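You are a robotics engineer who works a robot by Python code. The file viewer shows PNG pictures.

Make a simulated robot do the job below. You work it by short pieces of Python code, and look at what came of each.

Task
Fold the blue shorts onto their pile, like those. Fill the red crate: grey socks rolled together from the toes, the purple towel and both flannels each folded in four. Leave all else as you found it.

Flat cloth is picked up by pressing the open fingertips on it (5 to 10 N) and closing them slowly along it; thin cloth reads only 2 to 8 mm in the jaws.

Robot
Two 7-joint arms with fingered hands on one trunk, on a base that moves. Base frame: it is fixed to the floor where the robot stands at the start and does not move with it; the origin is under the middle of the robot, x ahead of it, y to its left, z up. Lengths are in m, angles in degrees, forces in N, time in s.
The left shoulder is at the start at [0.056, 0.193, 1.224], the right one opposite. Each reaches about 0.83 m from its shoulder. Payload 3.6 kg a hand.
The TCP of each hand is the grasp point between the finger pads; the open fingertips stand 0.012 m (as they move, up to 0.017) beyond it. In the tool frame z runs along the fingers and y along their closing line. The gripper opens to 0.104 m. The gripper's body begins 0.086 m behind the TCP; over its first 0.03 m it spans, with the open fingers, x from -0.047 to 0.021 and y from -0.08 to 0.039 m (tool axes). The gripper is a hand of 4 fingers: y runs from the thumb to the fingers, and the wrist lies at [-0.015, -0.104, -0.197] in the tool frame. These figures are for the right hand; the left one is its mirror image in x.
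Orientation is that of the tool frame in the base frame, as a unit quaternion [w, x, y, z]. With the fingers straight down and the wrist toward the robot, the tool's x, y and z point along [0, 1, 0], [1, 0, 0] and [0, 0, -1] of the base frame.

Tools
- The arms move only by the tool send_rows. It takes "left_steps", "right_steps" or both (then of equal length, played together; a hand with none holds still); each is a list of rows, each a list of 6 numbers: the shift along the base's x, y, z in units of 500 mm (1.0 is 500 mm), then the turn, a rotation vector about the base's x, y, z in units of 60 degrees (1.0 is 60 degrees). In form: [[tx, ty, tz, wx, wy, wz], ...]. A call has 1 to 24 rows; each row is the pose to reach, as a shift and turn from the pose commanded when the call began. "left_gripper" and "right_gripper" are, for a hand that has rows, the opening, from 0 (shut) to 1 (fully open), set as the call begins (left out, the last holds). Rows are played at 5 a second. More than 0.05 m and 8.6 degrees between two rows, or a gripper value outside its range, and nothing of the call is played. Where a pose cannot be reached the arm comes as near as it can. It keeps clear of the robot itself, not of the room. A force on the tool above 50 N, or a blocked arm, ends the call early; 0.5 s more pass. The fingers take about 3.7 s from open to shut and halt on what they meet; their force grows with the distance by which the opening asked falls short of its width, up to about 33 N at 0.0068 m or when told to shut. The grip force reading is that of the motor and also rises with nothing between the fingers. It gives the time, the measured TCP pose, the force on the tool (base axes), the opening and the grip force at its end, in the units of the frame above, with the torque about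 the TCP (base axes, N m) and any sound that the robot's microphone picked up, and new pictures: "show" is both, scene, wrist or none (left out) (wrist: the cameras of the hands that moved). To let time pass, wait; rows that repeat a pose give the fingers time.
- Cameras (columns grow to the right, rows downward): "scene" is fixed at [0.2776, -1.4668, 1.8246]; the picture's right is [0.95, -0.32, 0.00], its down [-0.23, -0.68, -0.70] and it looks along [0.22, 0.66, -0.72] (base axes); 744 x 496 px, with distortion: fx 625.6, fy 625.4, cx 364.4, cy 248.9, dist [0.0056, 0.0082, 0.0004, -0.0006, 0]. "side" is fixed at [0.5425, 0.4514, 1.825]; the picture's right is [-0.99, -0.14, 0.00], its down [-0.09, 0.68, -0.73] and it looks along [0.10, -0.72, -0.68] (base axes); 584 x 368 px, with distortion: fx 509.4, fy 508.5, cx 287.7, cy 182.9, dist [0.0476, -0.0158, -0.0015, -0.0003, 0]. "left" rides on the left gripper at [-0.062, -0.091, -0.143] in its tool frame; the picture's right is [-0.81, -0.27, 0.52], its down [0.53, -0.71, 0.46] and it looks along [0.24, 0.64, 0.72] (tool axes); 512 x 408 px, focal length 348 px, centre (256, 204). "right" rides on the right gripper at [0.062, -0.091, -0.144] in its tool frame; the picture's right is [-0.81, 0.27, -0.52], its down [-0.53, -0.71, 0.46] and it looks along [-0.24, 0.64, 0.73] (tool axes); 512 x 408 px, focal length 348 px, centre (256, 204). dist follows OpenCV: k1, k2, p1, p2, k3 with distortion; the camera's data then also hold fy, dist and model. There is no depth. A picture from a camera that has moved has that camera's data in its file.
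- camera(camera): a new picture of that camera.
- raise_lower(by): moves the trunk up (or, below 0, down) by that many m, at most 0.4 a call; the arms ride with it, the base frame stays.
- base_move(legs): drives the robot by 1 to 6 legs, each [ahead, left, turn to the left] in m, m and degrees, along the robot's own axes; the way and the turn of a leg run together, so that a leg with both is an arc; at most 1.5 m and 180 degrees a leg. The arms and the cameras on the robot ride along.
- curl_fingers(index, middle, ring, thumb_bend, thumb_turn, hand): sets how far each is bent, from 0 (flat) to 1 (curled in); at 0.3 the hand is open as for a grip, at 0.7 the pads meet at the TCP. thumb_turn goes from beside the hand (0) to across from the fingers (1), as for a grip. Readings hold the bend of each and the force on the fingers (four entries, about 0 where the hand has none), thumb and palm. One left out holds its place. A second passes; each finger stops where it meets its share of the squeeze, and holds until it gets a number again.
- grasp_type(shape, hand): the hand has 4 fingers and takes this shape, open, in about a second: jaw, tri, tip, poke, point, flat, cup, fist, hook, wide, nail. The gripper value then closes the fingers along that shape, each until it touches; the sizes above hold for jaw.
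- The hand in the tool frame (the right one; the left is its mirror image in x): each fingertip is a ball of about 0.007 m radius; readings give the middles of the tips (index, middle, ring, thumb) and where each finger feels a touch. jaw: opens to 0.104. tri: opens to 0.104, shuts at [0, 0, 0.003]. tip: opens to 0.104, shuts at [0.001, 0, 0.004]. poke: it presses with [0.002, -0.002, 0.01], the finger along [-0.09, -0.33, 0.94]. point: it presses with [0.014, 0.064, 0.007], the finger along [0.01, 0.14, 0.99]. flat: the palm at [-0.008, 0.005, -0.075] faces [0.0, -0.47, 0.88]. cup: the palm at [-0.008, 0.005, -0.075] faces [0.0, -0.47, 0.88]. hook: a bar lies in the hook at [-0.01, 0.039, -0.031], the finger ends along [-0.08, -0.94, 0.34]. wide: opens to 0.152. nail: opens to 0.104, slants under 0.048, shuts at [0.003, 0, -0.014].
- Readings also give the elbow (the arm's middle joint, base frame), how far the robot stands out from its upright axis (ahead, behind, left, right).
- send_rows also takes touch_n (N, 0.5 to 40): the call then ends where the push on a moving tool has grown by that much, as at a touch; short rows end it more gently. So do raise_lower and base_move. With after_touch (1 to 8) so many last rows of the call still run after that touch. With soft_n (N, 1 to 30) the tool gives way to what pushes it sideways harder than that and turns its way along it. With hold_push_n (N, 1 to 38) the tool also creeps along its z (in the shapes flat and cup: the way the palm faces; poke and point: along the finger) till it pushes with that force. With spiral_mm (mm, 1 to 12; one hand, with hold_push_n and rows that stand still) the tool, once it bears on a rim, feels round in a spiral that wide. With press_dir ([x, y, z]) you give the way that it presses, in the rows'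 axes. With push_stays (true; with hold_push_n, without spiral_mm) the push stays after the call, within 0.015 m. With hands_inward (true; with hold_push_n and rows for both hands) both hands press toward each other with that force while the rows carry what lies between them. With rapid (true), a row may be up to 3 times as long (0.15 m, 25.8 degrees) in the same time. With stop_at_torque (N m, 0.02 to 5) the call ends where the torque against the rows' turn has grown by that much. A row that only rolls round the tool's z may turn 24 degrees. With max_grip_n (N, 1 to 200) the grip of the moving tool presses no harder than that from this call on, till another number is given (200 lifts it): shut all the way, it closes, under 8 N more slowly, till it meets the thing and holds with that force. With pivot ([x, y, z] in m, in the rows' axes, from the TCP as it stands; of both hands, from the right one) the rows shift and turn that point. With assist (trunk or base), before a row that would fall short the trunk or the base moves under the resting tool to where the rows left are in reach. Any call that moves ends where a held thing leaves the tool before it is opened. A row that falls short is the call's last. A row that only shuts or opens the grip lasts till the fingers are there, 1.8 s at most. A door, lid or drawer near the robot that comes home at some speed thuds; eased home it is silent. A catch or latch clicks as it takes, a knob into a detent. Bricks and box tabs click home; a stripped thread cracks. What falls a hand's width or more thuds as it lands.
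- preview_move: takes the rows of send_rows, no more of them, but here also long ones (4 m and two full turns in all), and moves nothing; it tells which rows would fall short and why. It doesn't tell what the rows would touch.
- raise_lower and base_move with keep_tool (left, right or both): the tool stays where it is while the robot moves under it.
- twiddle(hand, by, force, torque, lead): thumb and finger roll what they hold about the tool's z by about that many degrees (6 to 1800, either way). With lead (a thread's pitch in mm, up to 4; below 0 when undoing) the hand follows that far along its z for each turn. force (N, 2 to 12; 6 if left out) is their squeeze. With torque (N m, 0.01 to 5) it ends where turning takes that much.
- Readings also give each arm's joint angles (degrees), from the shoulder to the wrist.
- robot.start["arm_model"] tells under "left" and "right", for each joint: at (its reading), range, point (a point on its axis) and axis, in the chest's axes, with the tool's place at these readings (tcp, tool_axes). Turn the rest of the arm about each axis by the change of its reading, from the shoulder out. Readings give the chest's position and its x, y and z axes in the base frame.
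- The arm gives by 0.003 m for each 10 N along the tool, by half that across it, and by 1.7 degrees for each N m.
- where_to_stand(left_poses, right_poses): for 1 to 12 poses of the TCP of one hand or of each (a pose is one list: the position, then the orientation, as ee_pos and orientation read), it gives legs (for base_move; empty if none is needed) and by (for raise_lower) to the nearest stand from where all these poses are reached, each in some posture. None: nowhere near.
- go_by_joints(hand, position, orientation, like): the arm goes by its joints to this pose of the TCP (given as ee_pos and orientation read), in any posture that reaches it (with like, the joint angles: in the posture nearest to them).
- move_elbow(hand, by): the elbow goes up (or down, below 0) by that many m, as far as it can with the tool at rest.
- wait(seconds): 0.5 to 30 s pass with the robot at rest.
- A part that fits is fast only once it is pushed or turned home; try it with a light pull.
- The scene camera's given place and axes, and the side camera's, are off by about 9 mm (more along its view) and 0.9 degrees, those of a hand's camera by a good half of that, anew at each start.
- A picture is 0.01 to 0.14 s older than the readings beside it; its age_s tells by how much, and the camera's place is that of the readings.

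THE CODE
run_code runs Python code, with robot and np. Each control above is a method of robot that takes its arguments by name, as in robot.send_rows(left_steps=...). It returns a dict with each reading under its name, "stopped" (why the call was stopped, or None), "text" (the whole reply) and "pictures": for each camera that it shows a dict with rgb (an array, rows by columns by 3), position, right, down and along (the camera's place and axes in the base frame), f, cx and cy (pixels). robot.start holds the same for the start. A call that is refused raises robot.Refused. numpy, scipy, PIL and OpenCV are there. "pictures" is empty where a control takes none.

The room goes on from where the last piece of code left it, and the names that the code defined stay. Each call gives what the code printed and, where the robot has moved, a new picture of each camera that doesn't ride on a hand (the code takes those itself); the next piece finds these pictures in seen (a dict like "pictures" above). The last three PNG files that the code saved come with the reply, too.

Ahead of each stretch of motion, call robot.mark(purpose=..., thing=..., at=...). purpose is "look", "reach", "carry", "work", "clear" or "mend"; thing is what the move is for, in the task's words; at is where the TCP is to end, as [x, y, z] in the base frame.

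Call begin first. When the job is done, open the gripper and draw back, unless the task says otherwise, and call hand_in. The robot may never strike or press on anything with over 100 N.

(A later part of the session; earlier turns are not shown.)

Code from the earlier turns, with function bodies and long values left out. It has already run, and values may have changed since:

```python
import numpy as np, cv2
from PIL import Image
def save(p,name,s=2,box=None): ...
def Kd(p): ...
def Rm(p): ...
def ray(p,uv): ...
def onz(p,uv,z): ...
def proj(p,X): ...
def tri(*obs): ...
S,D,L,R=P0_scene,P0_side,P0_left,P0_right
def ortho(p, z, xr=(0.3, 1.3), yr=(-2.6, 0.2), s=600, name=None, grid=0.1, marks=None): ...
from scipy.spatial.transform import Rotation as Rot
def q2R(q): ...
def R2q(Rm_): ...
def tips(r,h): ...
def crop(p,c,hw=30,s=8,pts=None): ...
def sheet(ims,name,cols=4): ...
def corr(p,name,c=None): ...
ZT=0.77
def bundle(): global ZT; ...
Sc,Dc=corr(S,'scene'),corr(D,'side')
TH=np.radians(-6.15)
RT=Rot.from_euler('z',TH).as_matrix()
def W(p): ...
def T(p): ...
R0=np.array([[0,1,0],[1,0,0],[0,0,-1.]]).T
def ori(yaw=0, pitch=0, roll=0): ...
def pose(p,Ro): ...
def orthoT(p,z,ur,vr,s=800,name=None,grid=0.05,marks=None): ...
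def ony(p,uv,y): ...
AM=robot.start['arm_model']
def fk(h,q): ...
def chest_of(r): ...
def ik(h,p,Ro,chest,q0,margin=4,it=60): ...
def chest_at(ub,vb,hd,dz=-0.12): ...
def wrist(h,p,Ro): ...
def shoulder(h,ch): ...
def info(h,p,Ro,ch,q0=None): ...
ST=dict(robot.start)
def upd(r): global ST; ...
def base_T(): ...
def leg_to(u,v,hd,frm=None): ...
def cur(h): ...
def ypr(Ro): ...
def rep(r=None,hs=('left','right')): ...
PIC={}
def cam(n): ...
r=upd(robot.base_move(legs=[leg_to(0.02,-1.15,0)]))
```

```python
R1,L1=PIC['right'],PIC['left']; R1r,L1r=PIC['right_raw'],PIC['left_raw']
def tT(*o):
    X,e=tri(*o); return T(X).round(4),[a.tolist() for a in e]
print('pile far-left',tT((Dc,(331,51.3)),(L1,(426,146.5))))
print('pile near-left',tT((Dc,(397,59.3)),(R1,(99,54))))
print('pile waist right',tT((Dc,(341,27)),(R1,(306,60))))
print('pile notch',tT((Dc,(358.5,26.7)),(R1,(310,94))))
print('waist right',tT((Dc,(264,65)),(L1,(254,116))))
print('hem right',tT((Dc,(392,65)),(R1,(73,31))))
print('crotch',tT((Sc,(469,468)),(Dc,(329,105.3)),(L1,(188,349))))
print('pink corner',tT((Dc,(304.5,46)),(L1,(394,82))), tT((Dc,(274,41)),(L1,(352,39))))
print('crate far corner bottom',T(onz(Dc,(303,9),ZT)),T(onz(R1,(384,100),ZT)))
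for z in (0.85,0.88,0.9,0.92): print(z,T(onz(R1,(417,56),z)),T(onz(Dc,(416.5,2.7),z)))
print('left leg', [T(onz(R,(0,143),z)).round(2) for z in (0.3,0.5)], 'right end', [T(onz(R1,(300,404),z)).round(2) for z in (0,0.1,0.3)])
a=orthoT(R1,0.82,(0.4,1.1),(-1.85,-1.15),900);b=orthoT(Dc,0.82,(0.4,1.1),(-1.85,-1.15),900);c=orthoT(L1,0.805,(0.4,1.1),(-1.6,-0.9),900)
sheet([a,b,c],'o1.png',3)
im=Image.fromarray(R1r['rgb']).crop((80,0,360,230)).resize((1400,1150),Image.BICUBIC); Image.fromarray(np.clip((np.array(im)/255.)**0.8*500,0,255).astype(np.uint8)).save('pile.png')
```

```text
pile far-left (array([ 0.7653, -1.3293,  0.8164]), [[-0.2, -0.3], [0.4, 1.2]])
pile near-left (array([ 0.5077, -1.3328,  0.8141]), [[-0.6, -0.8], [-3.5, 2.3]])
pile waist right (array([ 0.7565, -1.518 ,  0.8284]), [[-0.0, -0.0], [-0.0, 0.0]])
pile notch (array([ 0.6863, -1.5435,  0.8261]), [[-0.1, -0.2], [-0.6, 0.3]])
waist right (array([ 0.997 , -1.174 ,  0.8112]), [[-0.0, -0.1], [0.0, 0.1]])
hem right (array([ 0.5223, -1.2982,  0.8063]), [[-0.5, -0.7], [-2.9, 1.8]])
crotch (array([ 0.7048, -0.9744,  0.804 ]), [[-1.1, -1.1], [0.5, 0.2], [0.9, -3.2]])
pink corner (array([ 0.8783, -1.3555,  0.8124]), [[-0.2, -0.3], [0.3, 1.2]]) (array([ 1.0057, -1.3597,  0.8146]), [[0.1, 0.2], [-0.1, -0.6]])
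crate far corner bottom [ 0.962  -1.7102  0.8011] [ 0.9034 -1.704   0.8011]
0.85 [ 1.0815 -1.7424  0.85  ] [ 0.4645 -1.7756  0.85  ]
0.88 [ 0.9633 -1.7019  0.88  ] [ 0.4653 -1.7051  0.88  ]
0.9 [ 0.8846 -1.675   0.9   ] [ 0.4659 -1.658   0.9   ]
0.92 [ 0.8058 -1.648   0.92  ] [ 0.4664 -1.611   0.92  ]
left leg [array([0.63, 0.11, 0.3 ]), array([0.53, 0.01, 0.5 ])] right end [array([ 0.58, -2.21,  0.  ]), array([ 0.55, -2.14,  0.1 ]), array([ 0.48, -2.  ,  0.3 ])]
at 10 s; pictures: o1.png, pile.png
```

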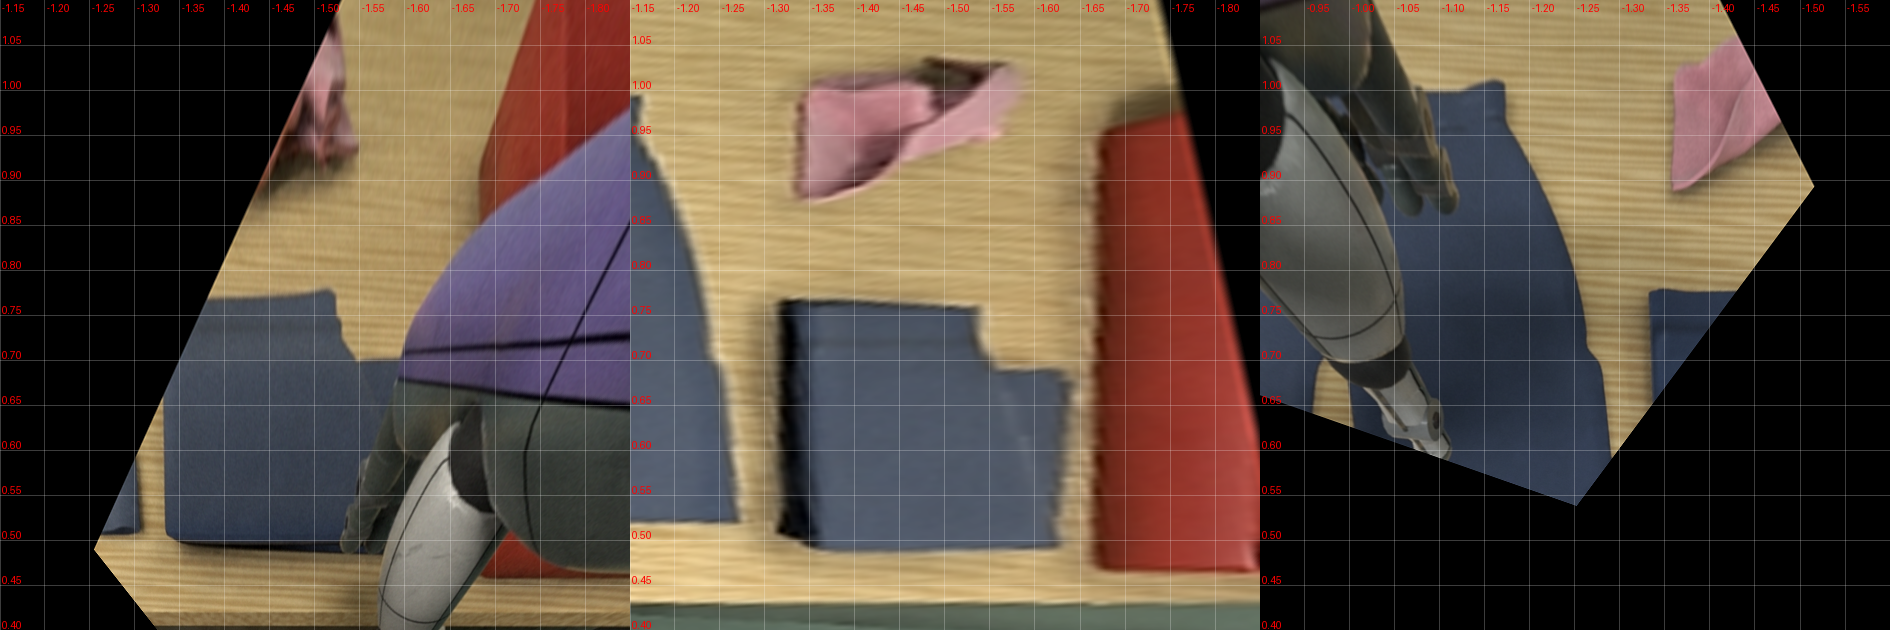

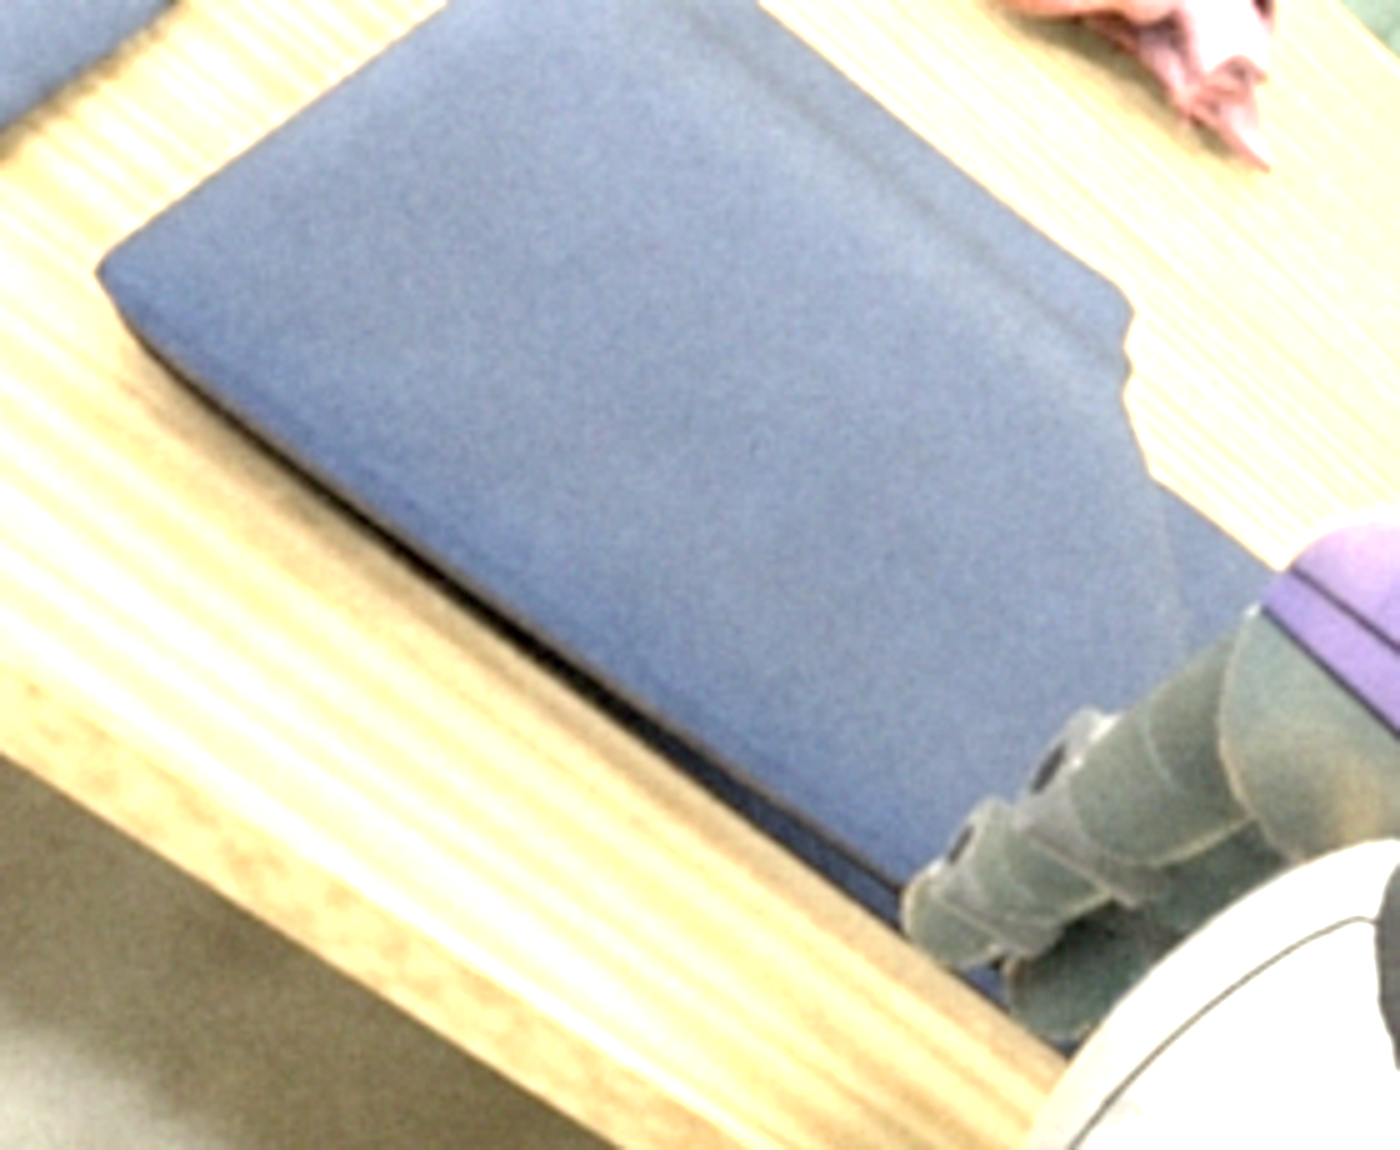

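```python
from scipy.interpolate import PchipInterpolator, CubicSpline
from scipy.spatial.transform import Slerp
def Rz(a): return Rot.from_euler('z',a,degrees=True).as_matrix()
def row(h,p,Ro,frm=None):
    p0,R0_=frm or cur(h)
    return [float(a) for a in np.r_[W(np.array(p)-p0)/0.5, W(Rot.from_matrix(Ro@R0_.T).as_rotvec())/np.radians(60)]]
def rel(p,Ro,base,to=None):
    # pose wanted when standing at 'base' -> same arm pose at the present stand
    u,v,hd=to or base_T(); M=Rz(hd-base[2])
    return M@(np.array(p,float)-[base[0],base[1],0])+[u,v,0], M@Ro
def plan(wp,step=0.04,ang=7.5,ease=True,frm=None,nmin=1):
    # wp: {hand:[(p,R),...]} equal lengths; smooth path, returns {hand:[(p,R)...]}
    hs=list(wp); n=len(wp[hs[0]])
    P={h:np.array([(frm or {}).get(h,cur(h))[0]]+[np.array(w[0],float) for w in wp[h]]) for h in hs}
    Q={}
    for h in hs:
        l=[(frm or {}).get(h,cur(h))[1]]
        for w in wp[h]: l.append(l[-1] if w[1] is None else w[1])
        Q[h]=Rot.from_matrix(l)
    d=np.max([np.maximum(np.linalg.norm(np.diff(P[h],axis=0),axis=1)/step,np.degrees((Q[h][1:]*Q[h][:-1].inv()).magnitude())/ang) for h in hs],axis=0)
    t=np.r_[0,np.cumsum(np.maximum(d,1e-3))]
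    f={h:PchipInterpolator(t,P[h]) for h in hs}; g={h:Slerp(t,Q[h]) for h in hs}
    tt=np.linspace(0,t[-1],600)
    dd=np.max([np.maximum(np.linalg.norm(np.diff(f[h](tt),axis=0),axis=1)/step,np.degrees((g[h](tt[1:])*g[h](tt[:-1]).inv()).magnitude())/ang) for h in hs],axis=0)
    s=np.r_[0,np.cumsum(dd+1e-9)]
    N=max(nmin,int(np.ceil(s[-1]+(1 if ease and s[-1]>1.5 else 0))))
    w=np.ones(N)
    if ease and N>2: w[0]=w[-1]=0.5
    ts=np.clip(np.interp(np.cumsum(w)/w.sum()*s[-1],s,tt),0,t[-1])
    return {h:[(f[h](a),g[h](a).as_matrix()) for a in ts] for h in hs}
def prev(pl,full=False):
    kw={}
    for h,l in pl.items():
        if len(l)>24: l=[l[int(round(i))] for i in np.linspace(0,len(l)-1,24)]
        kw[h+'_steps']=[row(h,*x) for x in l]
    t=robot.preview_move(**kw)['text']
    t='\n'.join(a for a in t.split('\n') if 'fingertips' not in a)
    return t if full else t[:420]
def send(pl,grip=None,**kw):
    hs=list(pl);N=len(pl[hs[0]]);r=None
    k=int(np.ceil(N/24)); cuts=np.round(np.linspace(0,N,k+1)).astype(int)
    for a,b in zip(cuts[:-1],cuts[1:]):
        args={h+'_steps':[row(h,*x) for x in pl[h][a:b]] for h in hs}
        if a==0:
            for h,gv in (grip or {}).items(): args[h+'_gripper']=float(gv)
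        r=upd(robot.send_rows(**args,**kw))
        if r.get('stopped'): break
    return r
def go(wp,grip=None,step=0.04,ang=7.5,check=True,nmin=1,**kw):
    pl=plan(wp,step,ang,nmin=nmin)
    if check:
        t=prev(pl)
        if 'every row is in reach' not in t: raise RuntimeError(t)
    r=send(pl,grip,**kw); rep(r,list(wp)); return r
def mark(purpose,thing,at): robot.mark(purpose=purpose,thing=thing,at=[round(float(a),3) for a in W(at)])
A=(0.28,-1.02,28);B=(0.28,-1.45,28)
for yl in (-75,-90,75,90):
    seq=[rel((0.56,-0.695,0.9),ori(yl),A),rel((0.56,-0.695,0.812),ori(yl),A),rel((0.57,-0.76,0.95),ori(yl),A),rel((0.56,-1.28,0.83),ori(yl),B),rel((0.56,-1.28,0.83),ori(yl,20*np.sign(yl)),B)]
    print('L',yl,prev({'left':seq}))
for yr in (60,75,90):
    seq=[((0.45,-1.45,1.0),ori(0)),rel((0.955,-0.815,0.9),ori(yr),A),rel((0.955,-0.815,0.812),ori(yr),A),rel((0.955,-0.83,0.9),ori(yr),A),rel((0.955,-1.16,0.83),ori(yr),B),rel((0.955,-1.16,0.83),ori(yr,20),B)]
    seql=[rel((0.56,-0.695,0.9),ori(-75),A)]*6
    print('R',yr,prev({'right':seq,'left':seql}))
```

```text
L -75 every row is in reach
L -90 every row is in reach
L 75 left hand would fall short: row 5 (row 5: joint 6, 7 at its end (1 is at the shoulder); short by 0.002 m and 9.0 degrees; the last pose is in reach with the trunk moved by 0.05 m; with assist the robot looks for a place from which the rows are in reach)
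L 90 left hand would fall short: row 4, 5 (row 4: joint 6, 7 at its end (1 is at the shoulder); short by 0.019 m and 0.0 degrees; the last pose is in reach with the trunk moved by -0.15 m; with assist the robot looks for a place from which the rows are in reach)
R 60 right hand would fall short: row 5, 6 (row 5: the arm is stretched; short by 0.038 m and 0.0 degrees; another posture of the arm reaches the last pose; with assist the robot looks for a place from which the rows are in reach)
R 75 right hand would fall short: row 3, 4, 5, 6 (row 3: the arm is stretched; short by 0.022 m and 0.0 degrees; the last pose is in reach with the trunk moved by -0.15 m; with assist the robot looks for a place from which the rows are in reach)
R 90 right hand would fall short: row 2, 3, 4, 5, 6 (row 2: the arm is stretched; short by 0.007 m and 1.0 degrees; the last pose is in reach with the trunk moved by -0.1 m; with assist the robot looks for a place from which the rows are in reach)
at 10 s; pictures: scene, side
```

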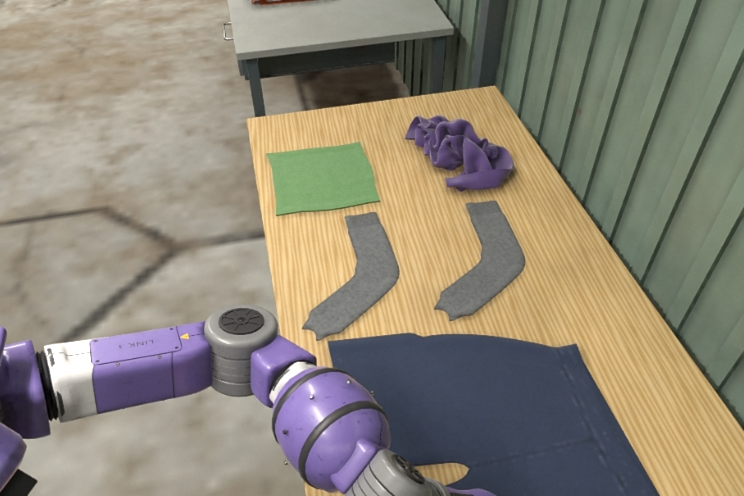

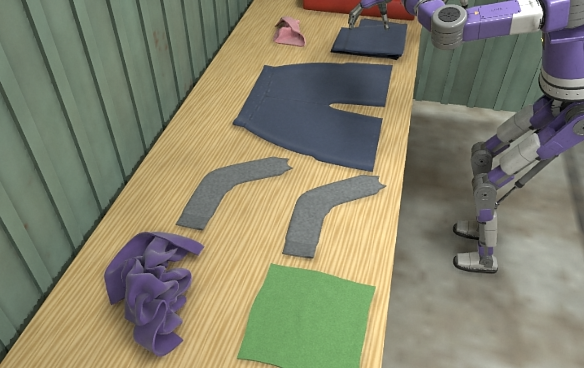

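```python
A=(0.27,-1.02,28)
pr=rel((0.94,-0.825,0.99),ori(62),A); pl_=rel((0.56,-0.695,0.99),ori(-85),A)
print(pr[0],pl_[0])
mark('reach','blue shorts',(0.95,-0.815,0.91))
r=go({'left':[pl_],'right':[pr]},grip={'left':0.5,'right':0.5},step=0.045,ang=8)
r=upd(robot.raise_lower(by=-0.08)); rep(r); print(ST['chest position'],ST['chest axes'],ST['stands out'],ST['left_fingertips'],ST['right_fingertips'])
```

```text
[ 0.71   -1.3017  0.99  ] [ 0.4312 -1.0126  0.99  ]
left p [ 0.4318 -1.0125  0.9898] ypr [-112.3   -0.1    0.2] F [-0.1, -0.3, 0.1] w 0.0515 gf 0.2 ff [0.1, 0.0, 0.1, 0.0, 0.0, 0.0] q [88, 54, -65, 106, 111, -82, -65] elb [ 0.27 -0.73  1.15]
right p [ 0.7102 -1.3018  0.9899] ypr [35.  -0.3  0.1] F [-0.2, 0.0, 0.1] w 0.0516 gf 0.0 ff [0.1, 0.0, 0.1, 0.1, 0.0, 0.1] q [86, 21, -36, 61, 53, -74, -15] elb [ 0.37 -1.45  1.11]
base [ 0.025 -1.169  0.85 ] t 14.0 
left p [ 0.4316 -1.0131  0.9104] ypr [-112.2    0.1    0.1] F [0.0, 0.1, 0.1] w 0.0515 gf 0.1 ff [0.0, 0.0, 0.0, 0.1, 0.0, 0.0] q [76, 48, -38, 111, 102, -96, -58] elb [ 0.28 -0.75  1.  ]
right p [ 0.7106 -1.3021  0.9108] ypr [34.8 -0.1  0.1] F [0.0, -0.2, -0.2] w 0.0516 gf 0.2 ff [0.0, 0.1, 0.0, 0.0, 0.1, 0.1] q [87, 19, -26, 69, 46, -81, -15] elb [ 0.37 -1.44  1.  ]
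base [ 0.025 -1.169  0.85 ] t 15.5 
[-0.0377, -1.1676, 1.1505] [[0.8609, -0.0802, -0.5024], [0.0927, 0.9957, 0.0], [0.5002, -0.0466, 0.8646]] [0.75, 0.27, 0.49, 0.35] [[-0.0056, 0.0333, 0.0039], [0.0106, 0.0324, 0.0041], [0.0273, 0.034, 0.0004], [0.0003, -0.0344, 0.003]] [[0.0053, 0.0324, 0.004], [-0.0109, 0.0327, 0.0038], [-0.0274, 0.0341, -0.0002], [-0.0001, -0.0337, 0.0035]]
at 16 s; pictures: scene, side
```

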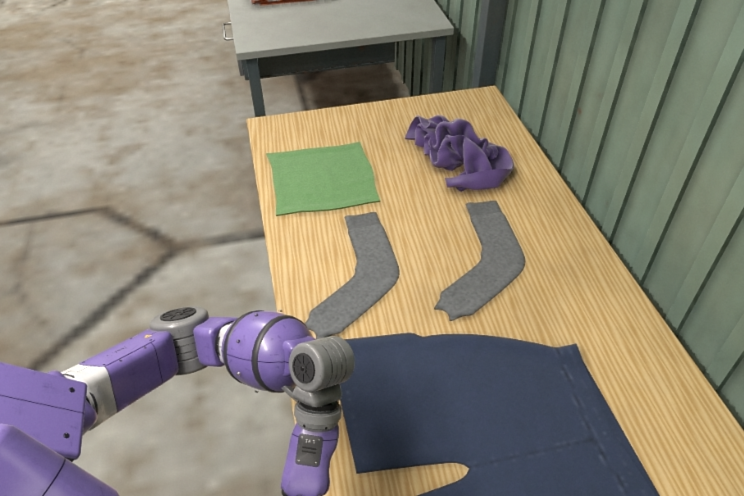

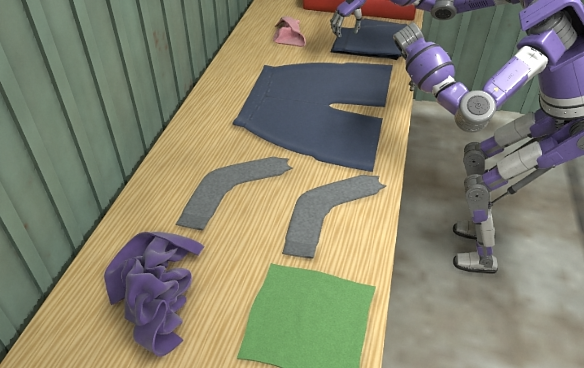

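```python
def onv(p,uv,v):
    d=T(ray(p,uv)[0]);o=T(p['position']);return o+d*(v-o[1])/d[1]
D1=cam('side'); save(D1,'side.png',5,(400,0,584,290))
for n,uv in (('knee',(464,192)),('thigh',(497,160)),('thigh',(520,135)),('hip',(541,110)),('belly',(540,70))): print(n,onv(D1,uv,-1.06).round(3),onv(D1,uv,-1.169).round(3))
A=(0.27,-1.02,28);B=(0.27,-1.45,28)
for yr in (62,75):
    seq=[rel((0.955,-0.815,0.9),ori(yr),A),rel((0.955,-0.815,0.812),ori(yr),A),rel((0.955,-0.83,0.9),ori(yr),A),rel((0.955,-1.16,0.83),ori(yr),B),rel((0.955,-1.16,0.83),ori(yr,20),B)]
    yl=-88
    seql=[rel((0.56,-0.695,0.9),ori(yl),A),rel((0.56,-0.695,0.812),ori(yl),A),rel((0.57,-0.78,0.97),ori(yl),A),rel((0.56,-1.28,0.83),ori(yl),B),rel((0.56,-1.28,0.83),ori(yl,-20),B)]
    print('R',yr,prev({'right':seq,'left':seql},True))
save(cam('right'),'right.png',2);save(cam('left'),'left.png',2)
```

```text
knee [ 0.169 -1.06   0.425] [ 0.146 -1.169  0.328]
thigh [ 0.094 -1.06   0.604] [ 0.066 -1.169  0.519]
thigh [ 0.051 -1.06   0.725] [ 0.02  -1.169  0.649]
hip [ 0.018 -1.06   0.834] [-0.015 -1.169  0.765]
belly [ 0.067 -1.06   0.977] [ 0.037 -1.169  0.918]
R 62 every row is in reach
R 75 right hand would fall short: row 4 (row 4: the arm is stretched; short by 0.015 m and 0.0 degrees; another posture of the arm reaches the last pose; with assist the robot looks for a place from which the rows are in reach)
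at 16 s; pictures: scene, side, side.png, right.png, left.png
```

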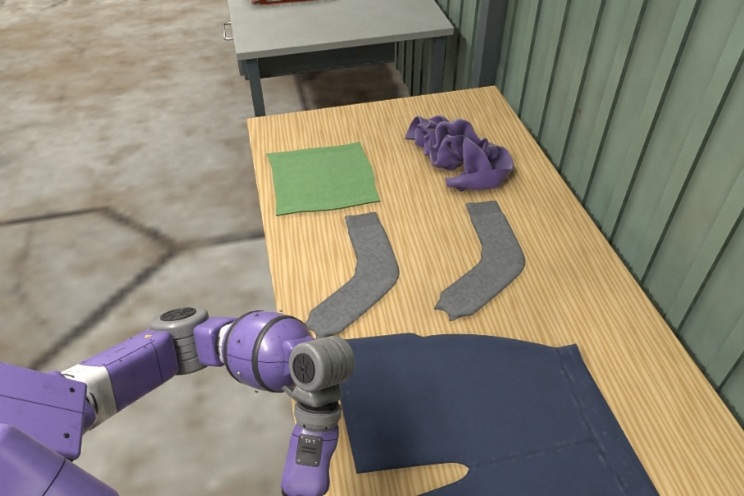

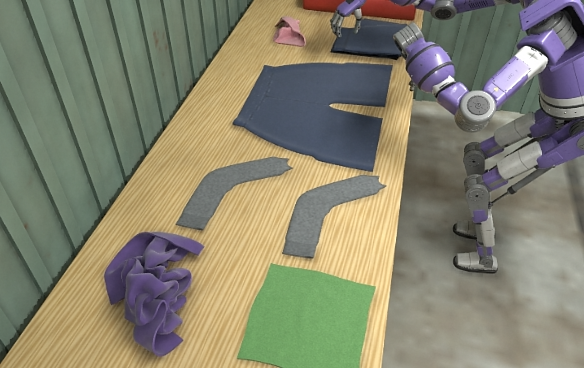

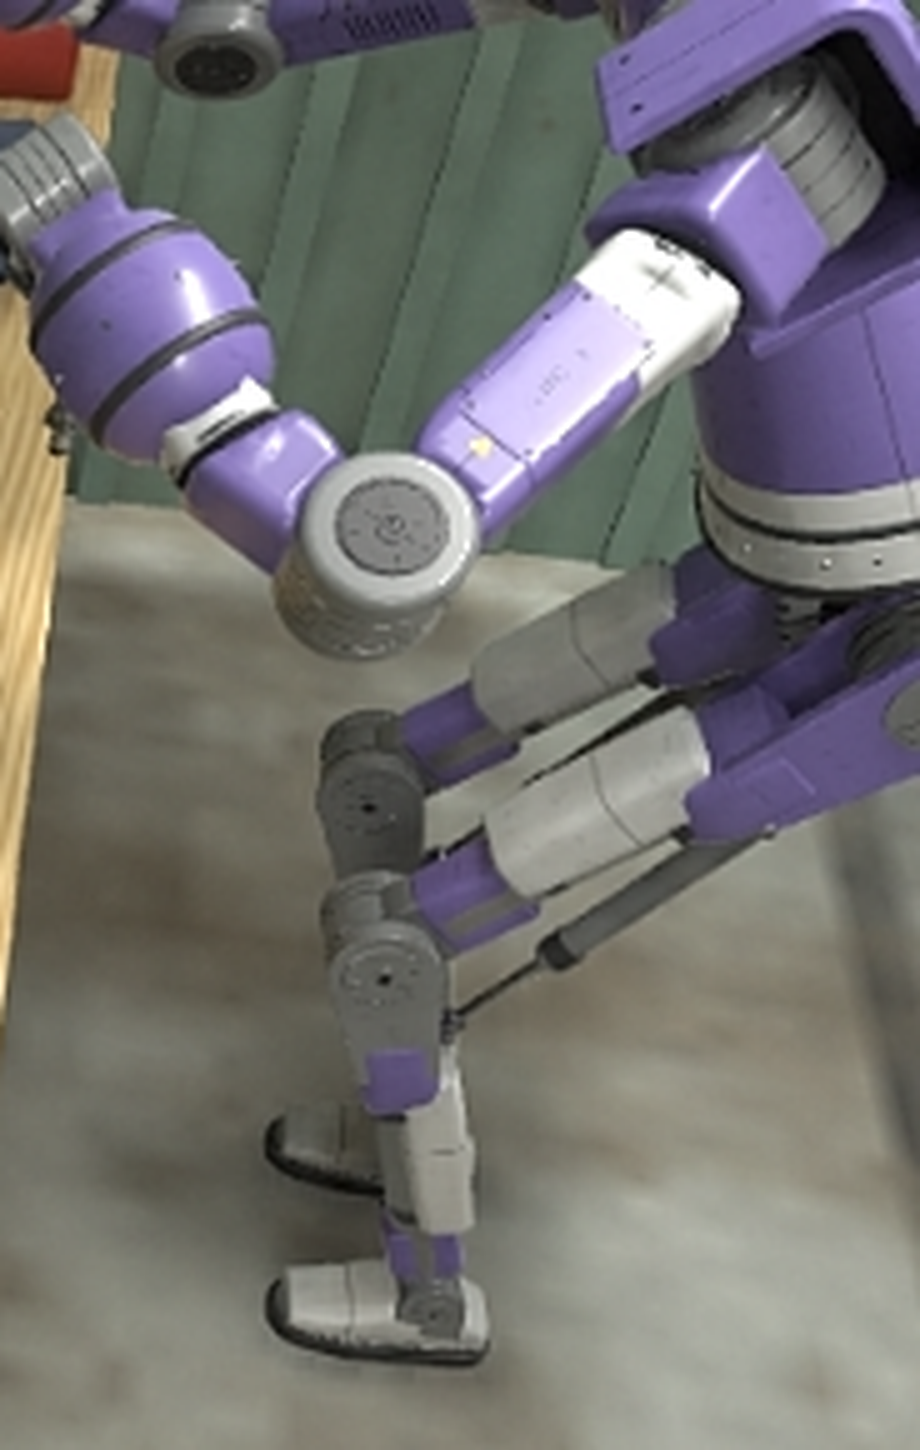

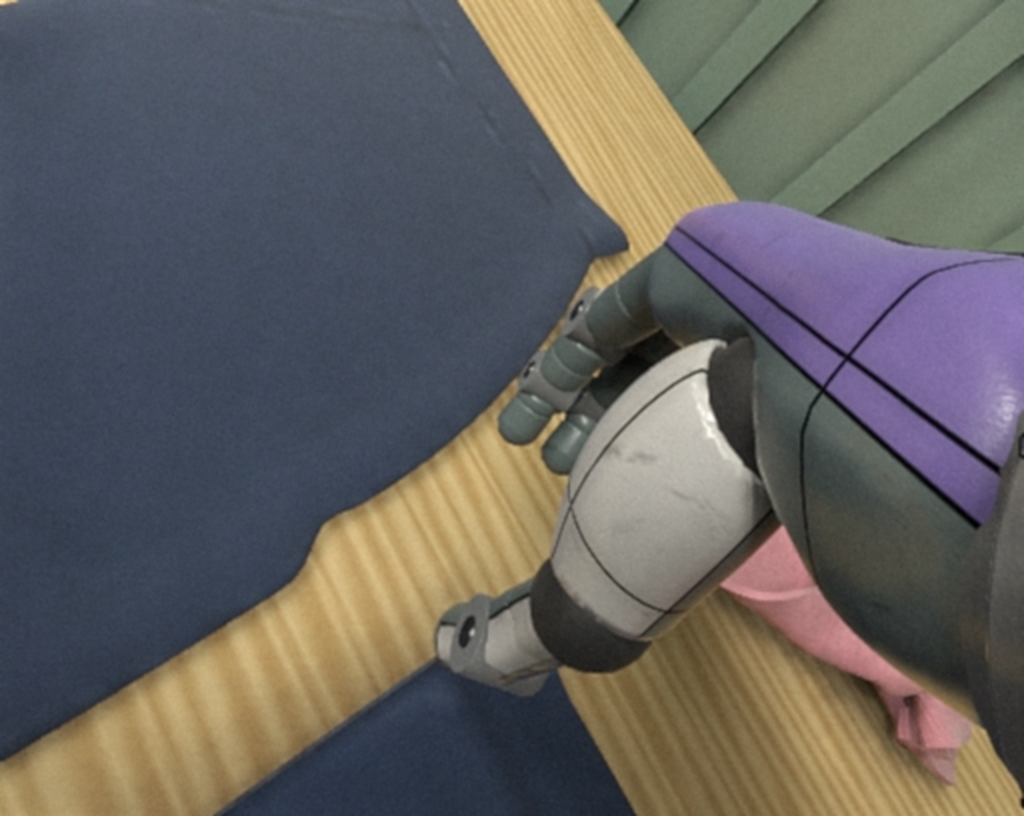

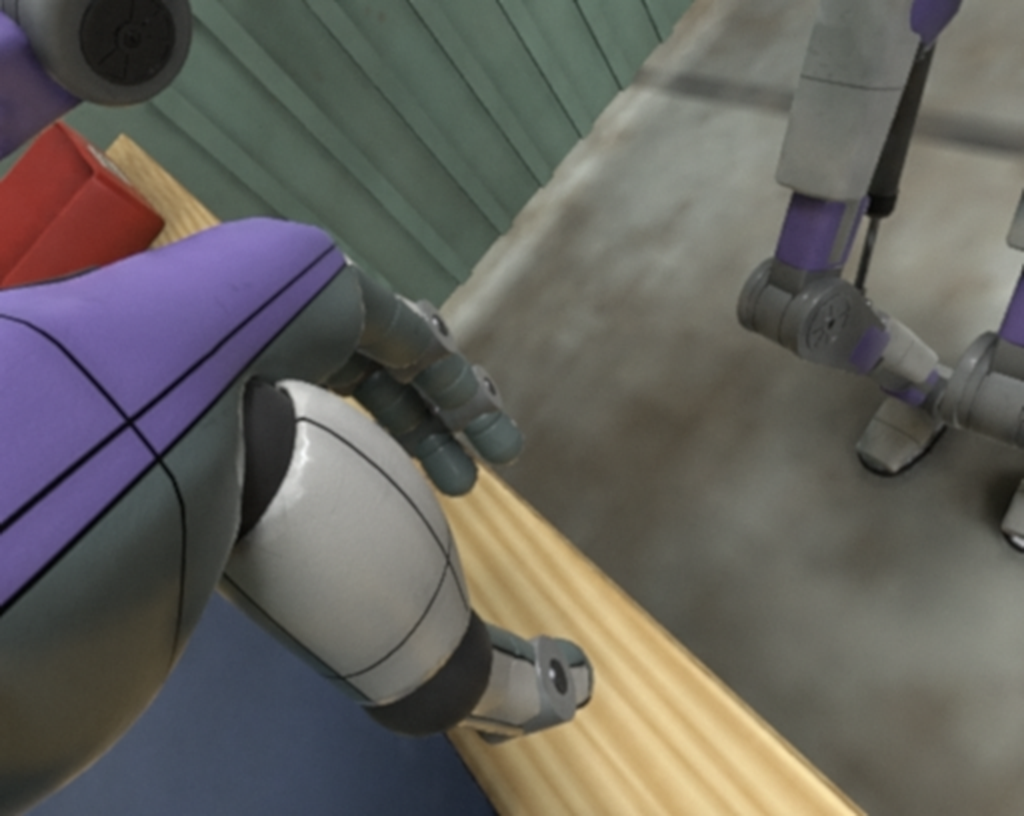

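```python
mark('reach','blue shorts',(0.96,-0.82,0.91))
r=upd(robot.base_move(legs=[leg_to(0.285,-1.02,28)])); rep(r)
Rr_,Ll_=cam('right'),cam('left')
save(Rr_,'right.png',2);save(Ll_,'left.png',2)
a=orthoT(Rr_,0.808,(0.8,1.1),(-0.95,-0.65),2000);b=orthoT(Ll_,0.806,(0.42,0.72),(-0.85,-0.55),2000);c=orthoT(Sc,0.808,(0.8,1.1),(-0.95,-0.65),2000);d=orthoT(Sc,0.806,(0.42,0.72),(-0.85,-0.55),2000)
sheet([a,b,c,d],'o1.png',2)
```

```text
left p [ 0.5728 -0.695   0.9098] ypr [-84.7   0.1   0.1] F [-0.4, -0.2, -0.1] w 0.0515 gf 0.1 ff [0.0, 0.1, 0.0, 0.1, 0.1, 0.1] q [76, 48, -38, 111, 102, -96, -58] elb [ 0.31 -0.54  1.  ]
right p [ 0.9537 -0.8219  0.9096] ypr [62.4 -0.1  0.1] F [-0.1, 0.1, -0.2] w 0.0516 gf 0.1 ff [0.1, 0.0, 0.0, 0.0, 0.1, 0.0] q [87, 19, -26, 69, 46, -81, -15] elb [ 0.72 -1.1   1.  ]
base [ 0.286 -1.015 28.55 ] t 17.9
at 18 s; pictures: scene, side, right.png, left.png, o1.png
```

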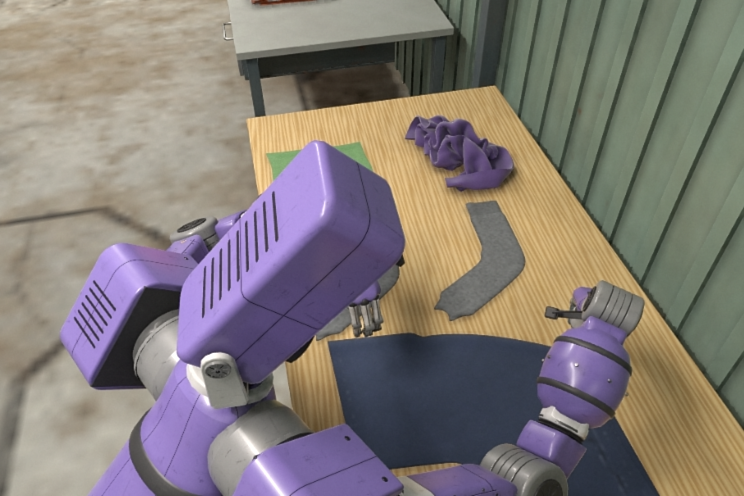

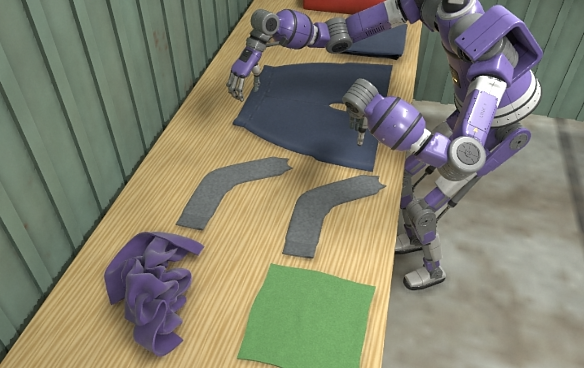

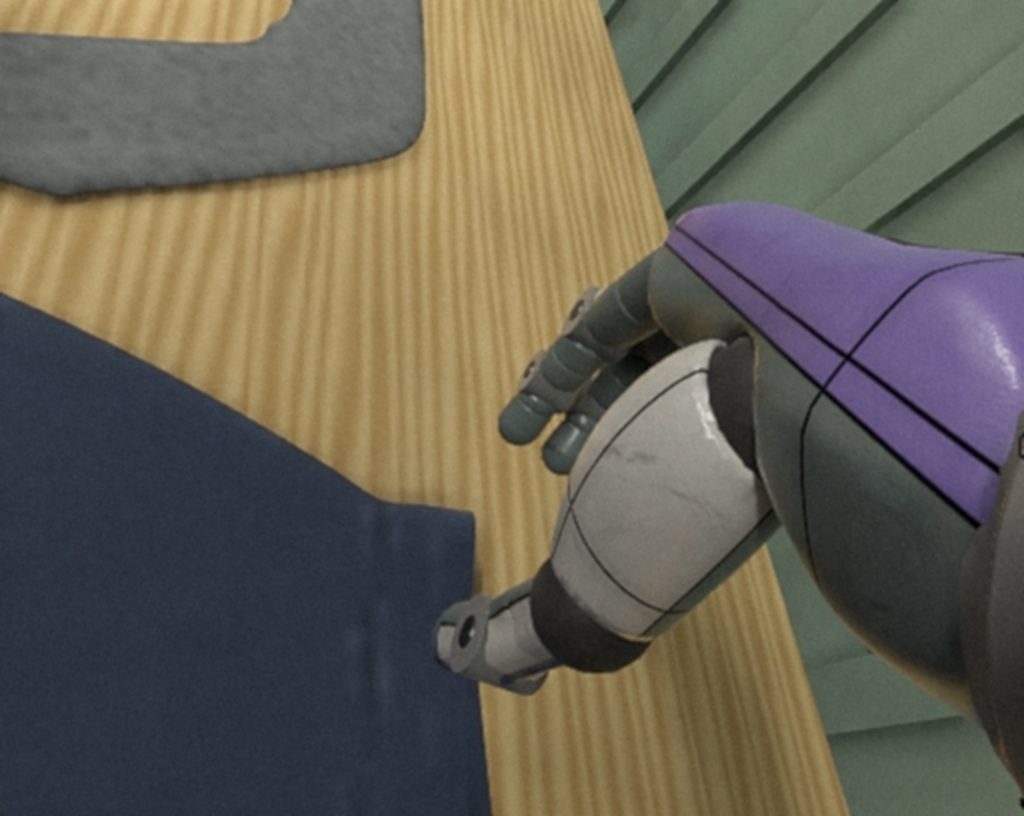

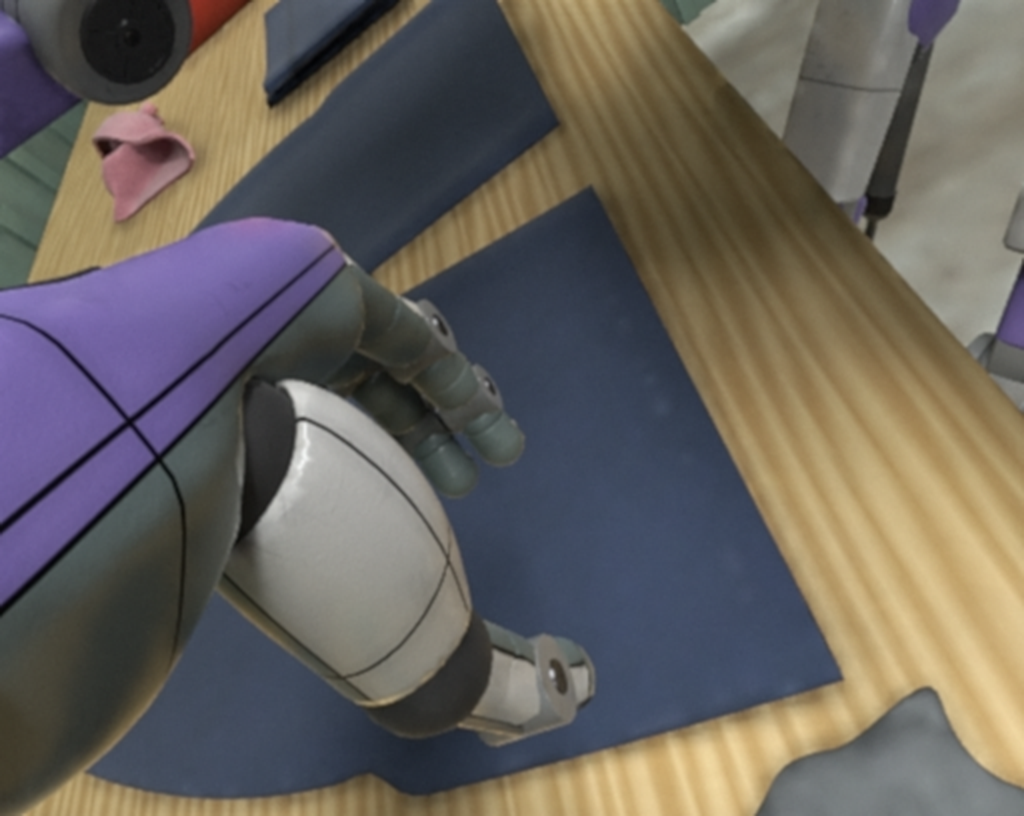

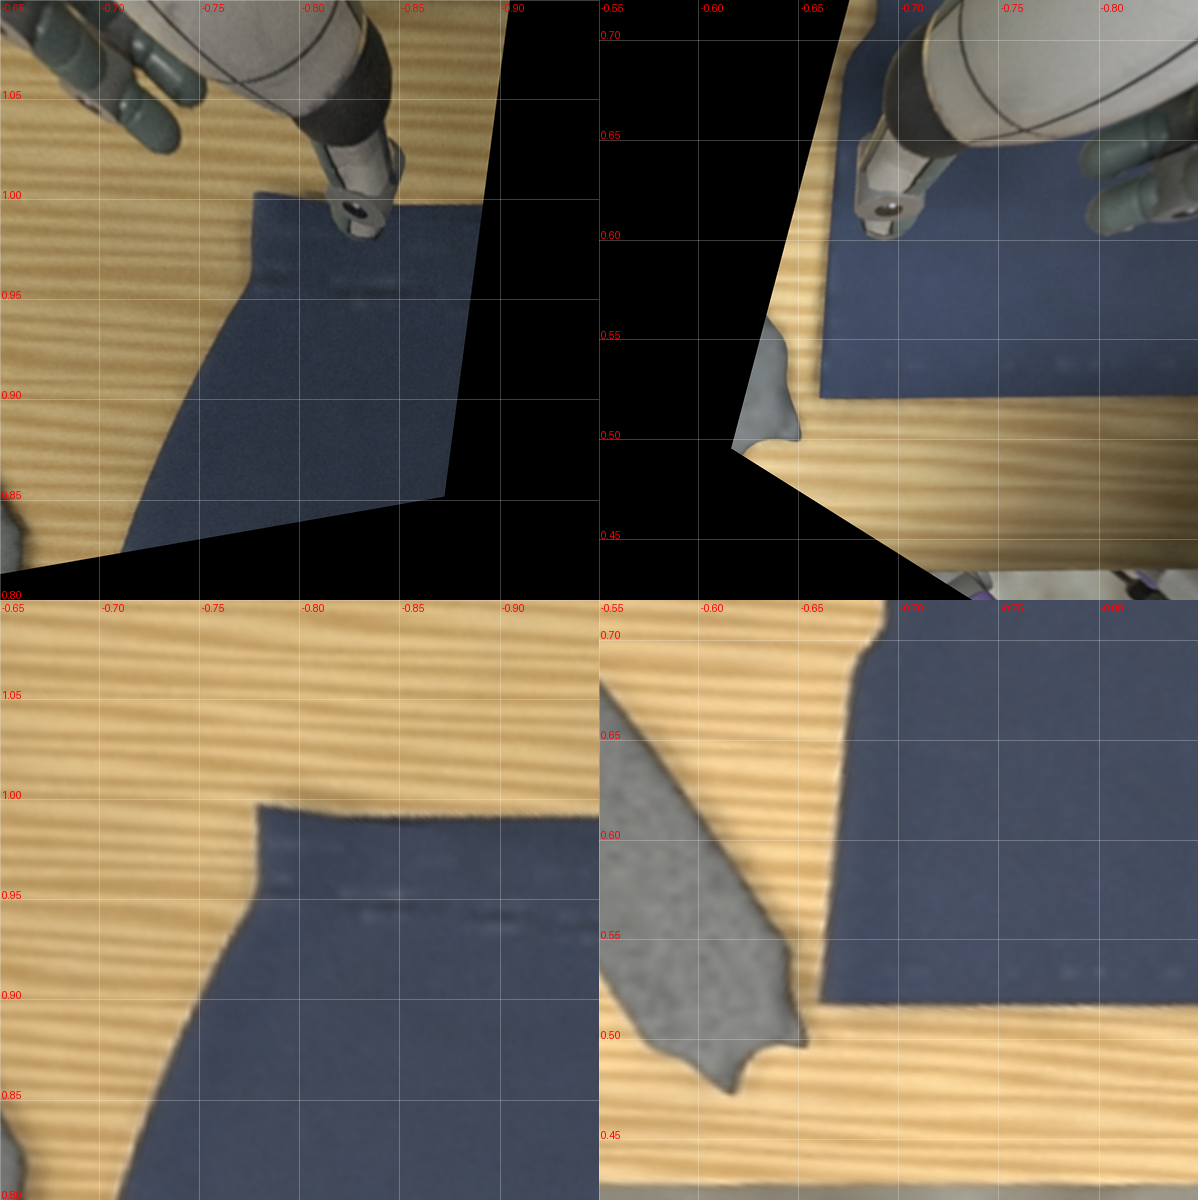

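```python
def still(hs,n,grip=None,**kw):
    args={h+'_steps':[[0,0,0,0,0,0]]*n for h in hs}
    for h,gv in (grip or {}).items(): args[h+'_gripper']=float(gv)
    r=upd(robot.send_rows(**args,**kw)); rep(r,hs); return r
mark('reach','blue shorts',(0.946,-0.817,0.815))
r=go({'left':[((0.548,-0.704,0.824),ori(-88))],'right':[((0.946,-0.817,0.826),ori(65))]},step=0.03)
r=still(['left','right'],8,hold_push_n=7); print(r['text'])
save(cam('right'),'right.png',2);save(cam('left'),'left.png',2)
```

```text
left p [ 0.5477 -0.7036  0.8242] ypr [-87.9   0.1  -0.1] F [-0.1, -0.1, 0.1] w 0.0515 gf 0.1 ff [0.0, 0.1, 0.0, 0.0, 0.1, 0.0] q [64, 50, -41, 112, 95, -90, -68] elb [ 0.28 -0.55  0.97]
right p [ 0.9458 -0.8168  0.8262] ypr [65.2 -0.1  0.1] F [-0.4, -0.2, 0.0] w 0.0516 gf 0.2 ff [0.1, 0.1, 0.1, 0.1, 0.0, 0.0] q [80, 18, -26, 65, 46, -72, -21] elb [ 0.7  -1.1   0.97]
base [ 0.287 -1.014 28.55 ] t 19.1 
left p [ 0.5477 -0.7044  0.8135] ypr [-87.7   0.5   0.1] F [0.4, 0.8, 8.2] w 0.0515 gf 0.0 ff [0.0, 0.1, 0.0, 0.1, 0.0, 0.0] q [63, 49, -41, 111, 94, -89, -70] elb [ 0.28 -0.55  0.97]
right p [ 0.9463 -0.8165  0.8137] ypr [65.2  0.5 -0.1] F [-0.4, 0.0, 7.1] w 0.0522 gf 0.0 ff [0.1, 0.1, 0.0, 0.0, 0.0, 0.0] q [79, 17, -26, 64, 45, -70, -22] elb [ 0.7  -1.1   0.96]
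base [ 0.287 -1.014 28.55 ] t 21.2 
time: 21.2
left_ee_pos: [0.4691, -0.759, 0.8135]
left_orientation: [0.004, 0.999, -0.034, 0.001]
left_wrist_force: [0.4, 0.8, 8.2]
left_mean force: [-0.01, 0.27, 3.37]
left_torque: [-0.17, 0.03, 0.01]
left_grip_width: 0.0515
left_gripper_force: 0.0
left_shape: jaw
left_bend: [0.5, 0.51, 0.5, 0.5, 1.0]
left_finger forces: [0.0, 0.1, 0.0, 0.1, 0.0, 0.0]
left_fingertips: [[-0.0061, 0.032, 0.0042], [0.0104, 0.0326, 0.0033], [0.0273, 0.034, 0.0004], [0.0003, -0.0344, 0.003]]
left_joint angles: [63.4, 49.3, -41.2, 110.9, 94.2, -88.6, -70.0]
left_elbow: [0.216, -0.576, 0.97]
right_ee_pos: [0.8534, -0.9132, 0.8137]
right_orientation: [0.002, 0.267, 0.964, 0.004]
right_wrist_force: [-0.4, 0.0, 7.1]
right_mean force: [-0.06, -0.09, 2.97]
right_torque: [-0.08, 0.0, -0.01]
right_grip_width: 0.0522
right_gripper_force: 0.0
right_shape: jaw
right_bend: [0.5, 0.5, 0.5, 0.52, 1.0]
right_finger forces: [0.1, 0.1, 0.0, 0.0, 0.0, 0.0]
right_fingertips: [[0.0053, 0.0324, 0.004], [-0.0109, 0.0327, 0.0038], [-0.0274, 0.0341, -0.0002], [-0.0001, -0.0337, 0.0035]]
right_joint angles: [78.9, 17.2, -26.5, 64.0, 45.4, -69.6, -22.3]
right_elbow: [0.576, -1.173, 0.9609]
left joints allow a turn about the tool's z of: [150.0, -100.0]
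right joints allow a turn about the tool's z of: [110.0, -30.0]
trunk travel left (down, up): [-0.374, 0.162]
robot x, y, heading: [0.1762, -1.0391, 22.4]
stands out: [0.75, 0.27, 0.5, 0.34]
chest position: [0.23, -1.0201, 1.1506]
chest axes: [[0.8003, 0.3286, -0.5016], [-0.3798, 0.9251, -0.0001], [0.464, 0.1906, 0.8651]]
at 21 s; pictures: scene, side, right.png, left.png
```

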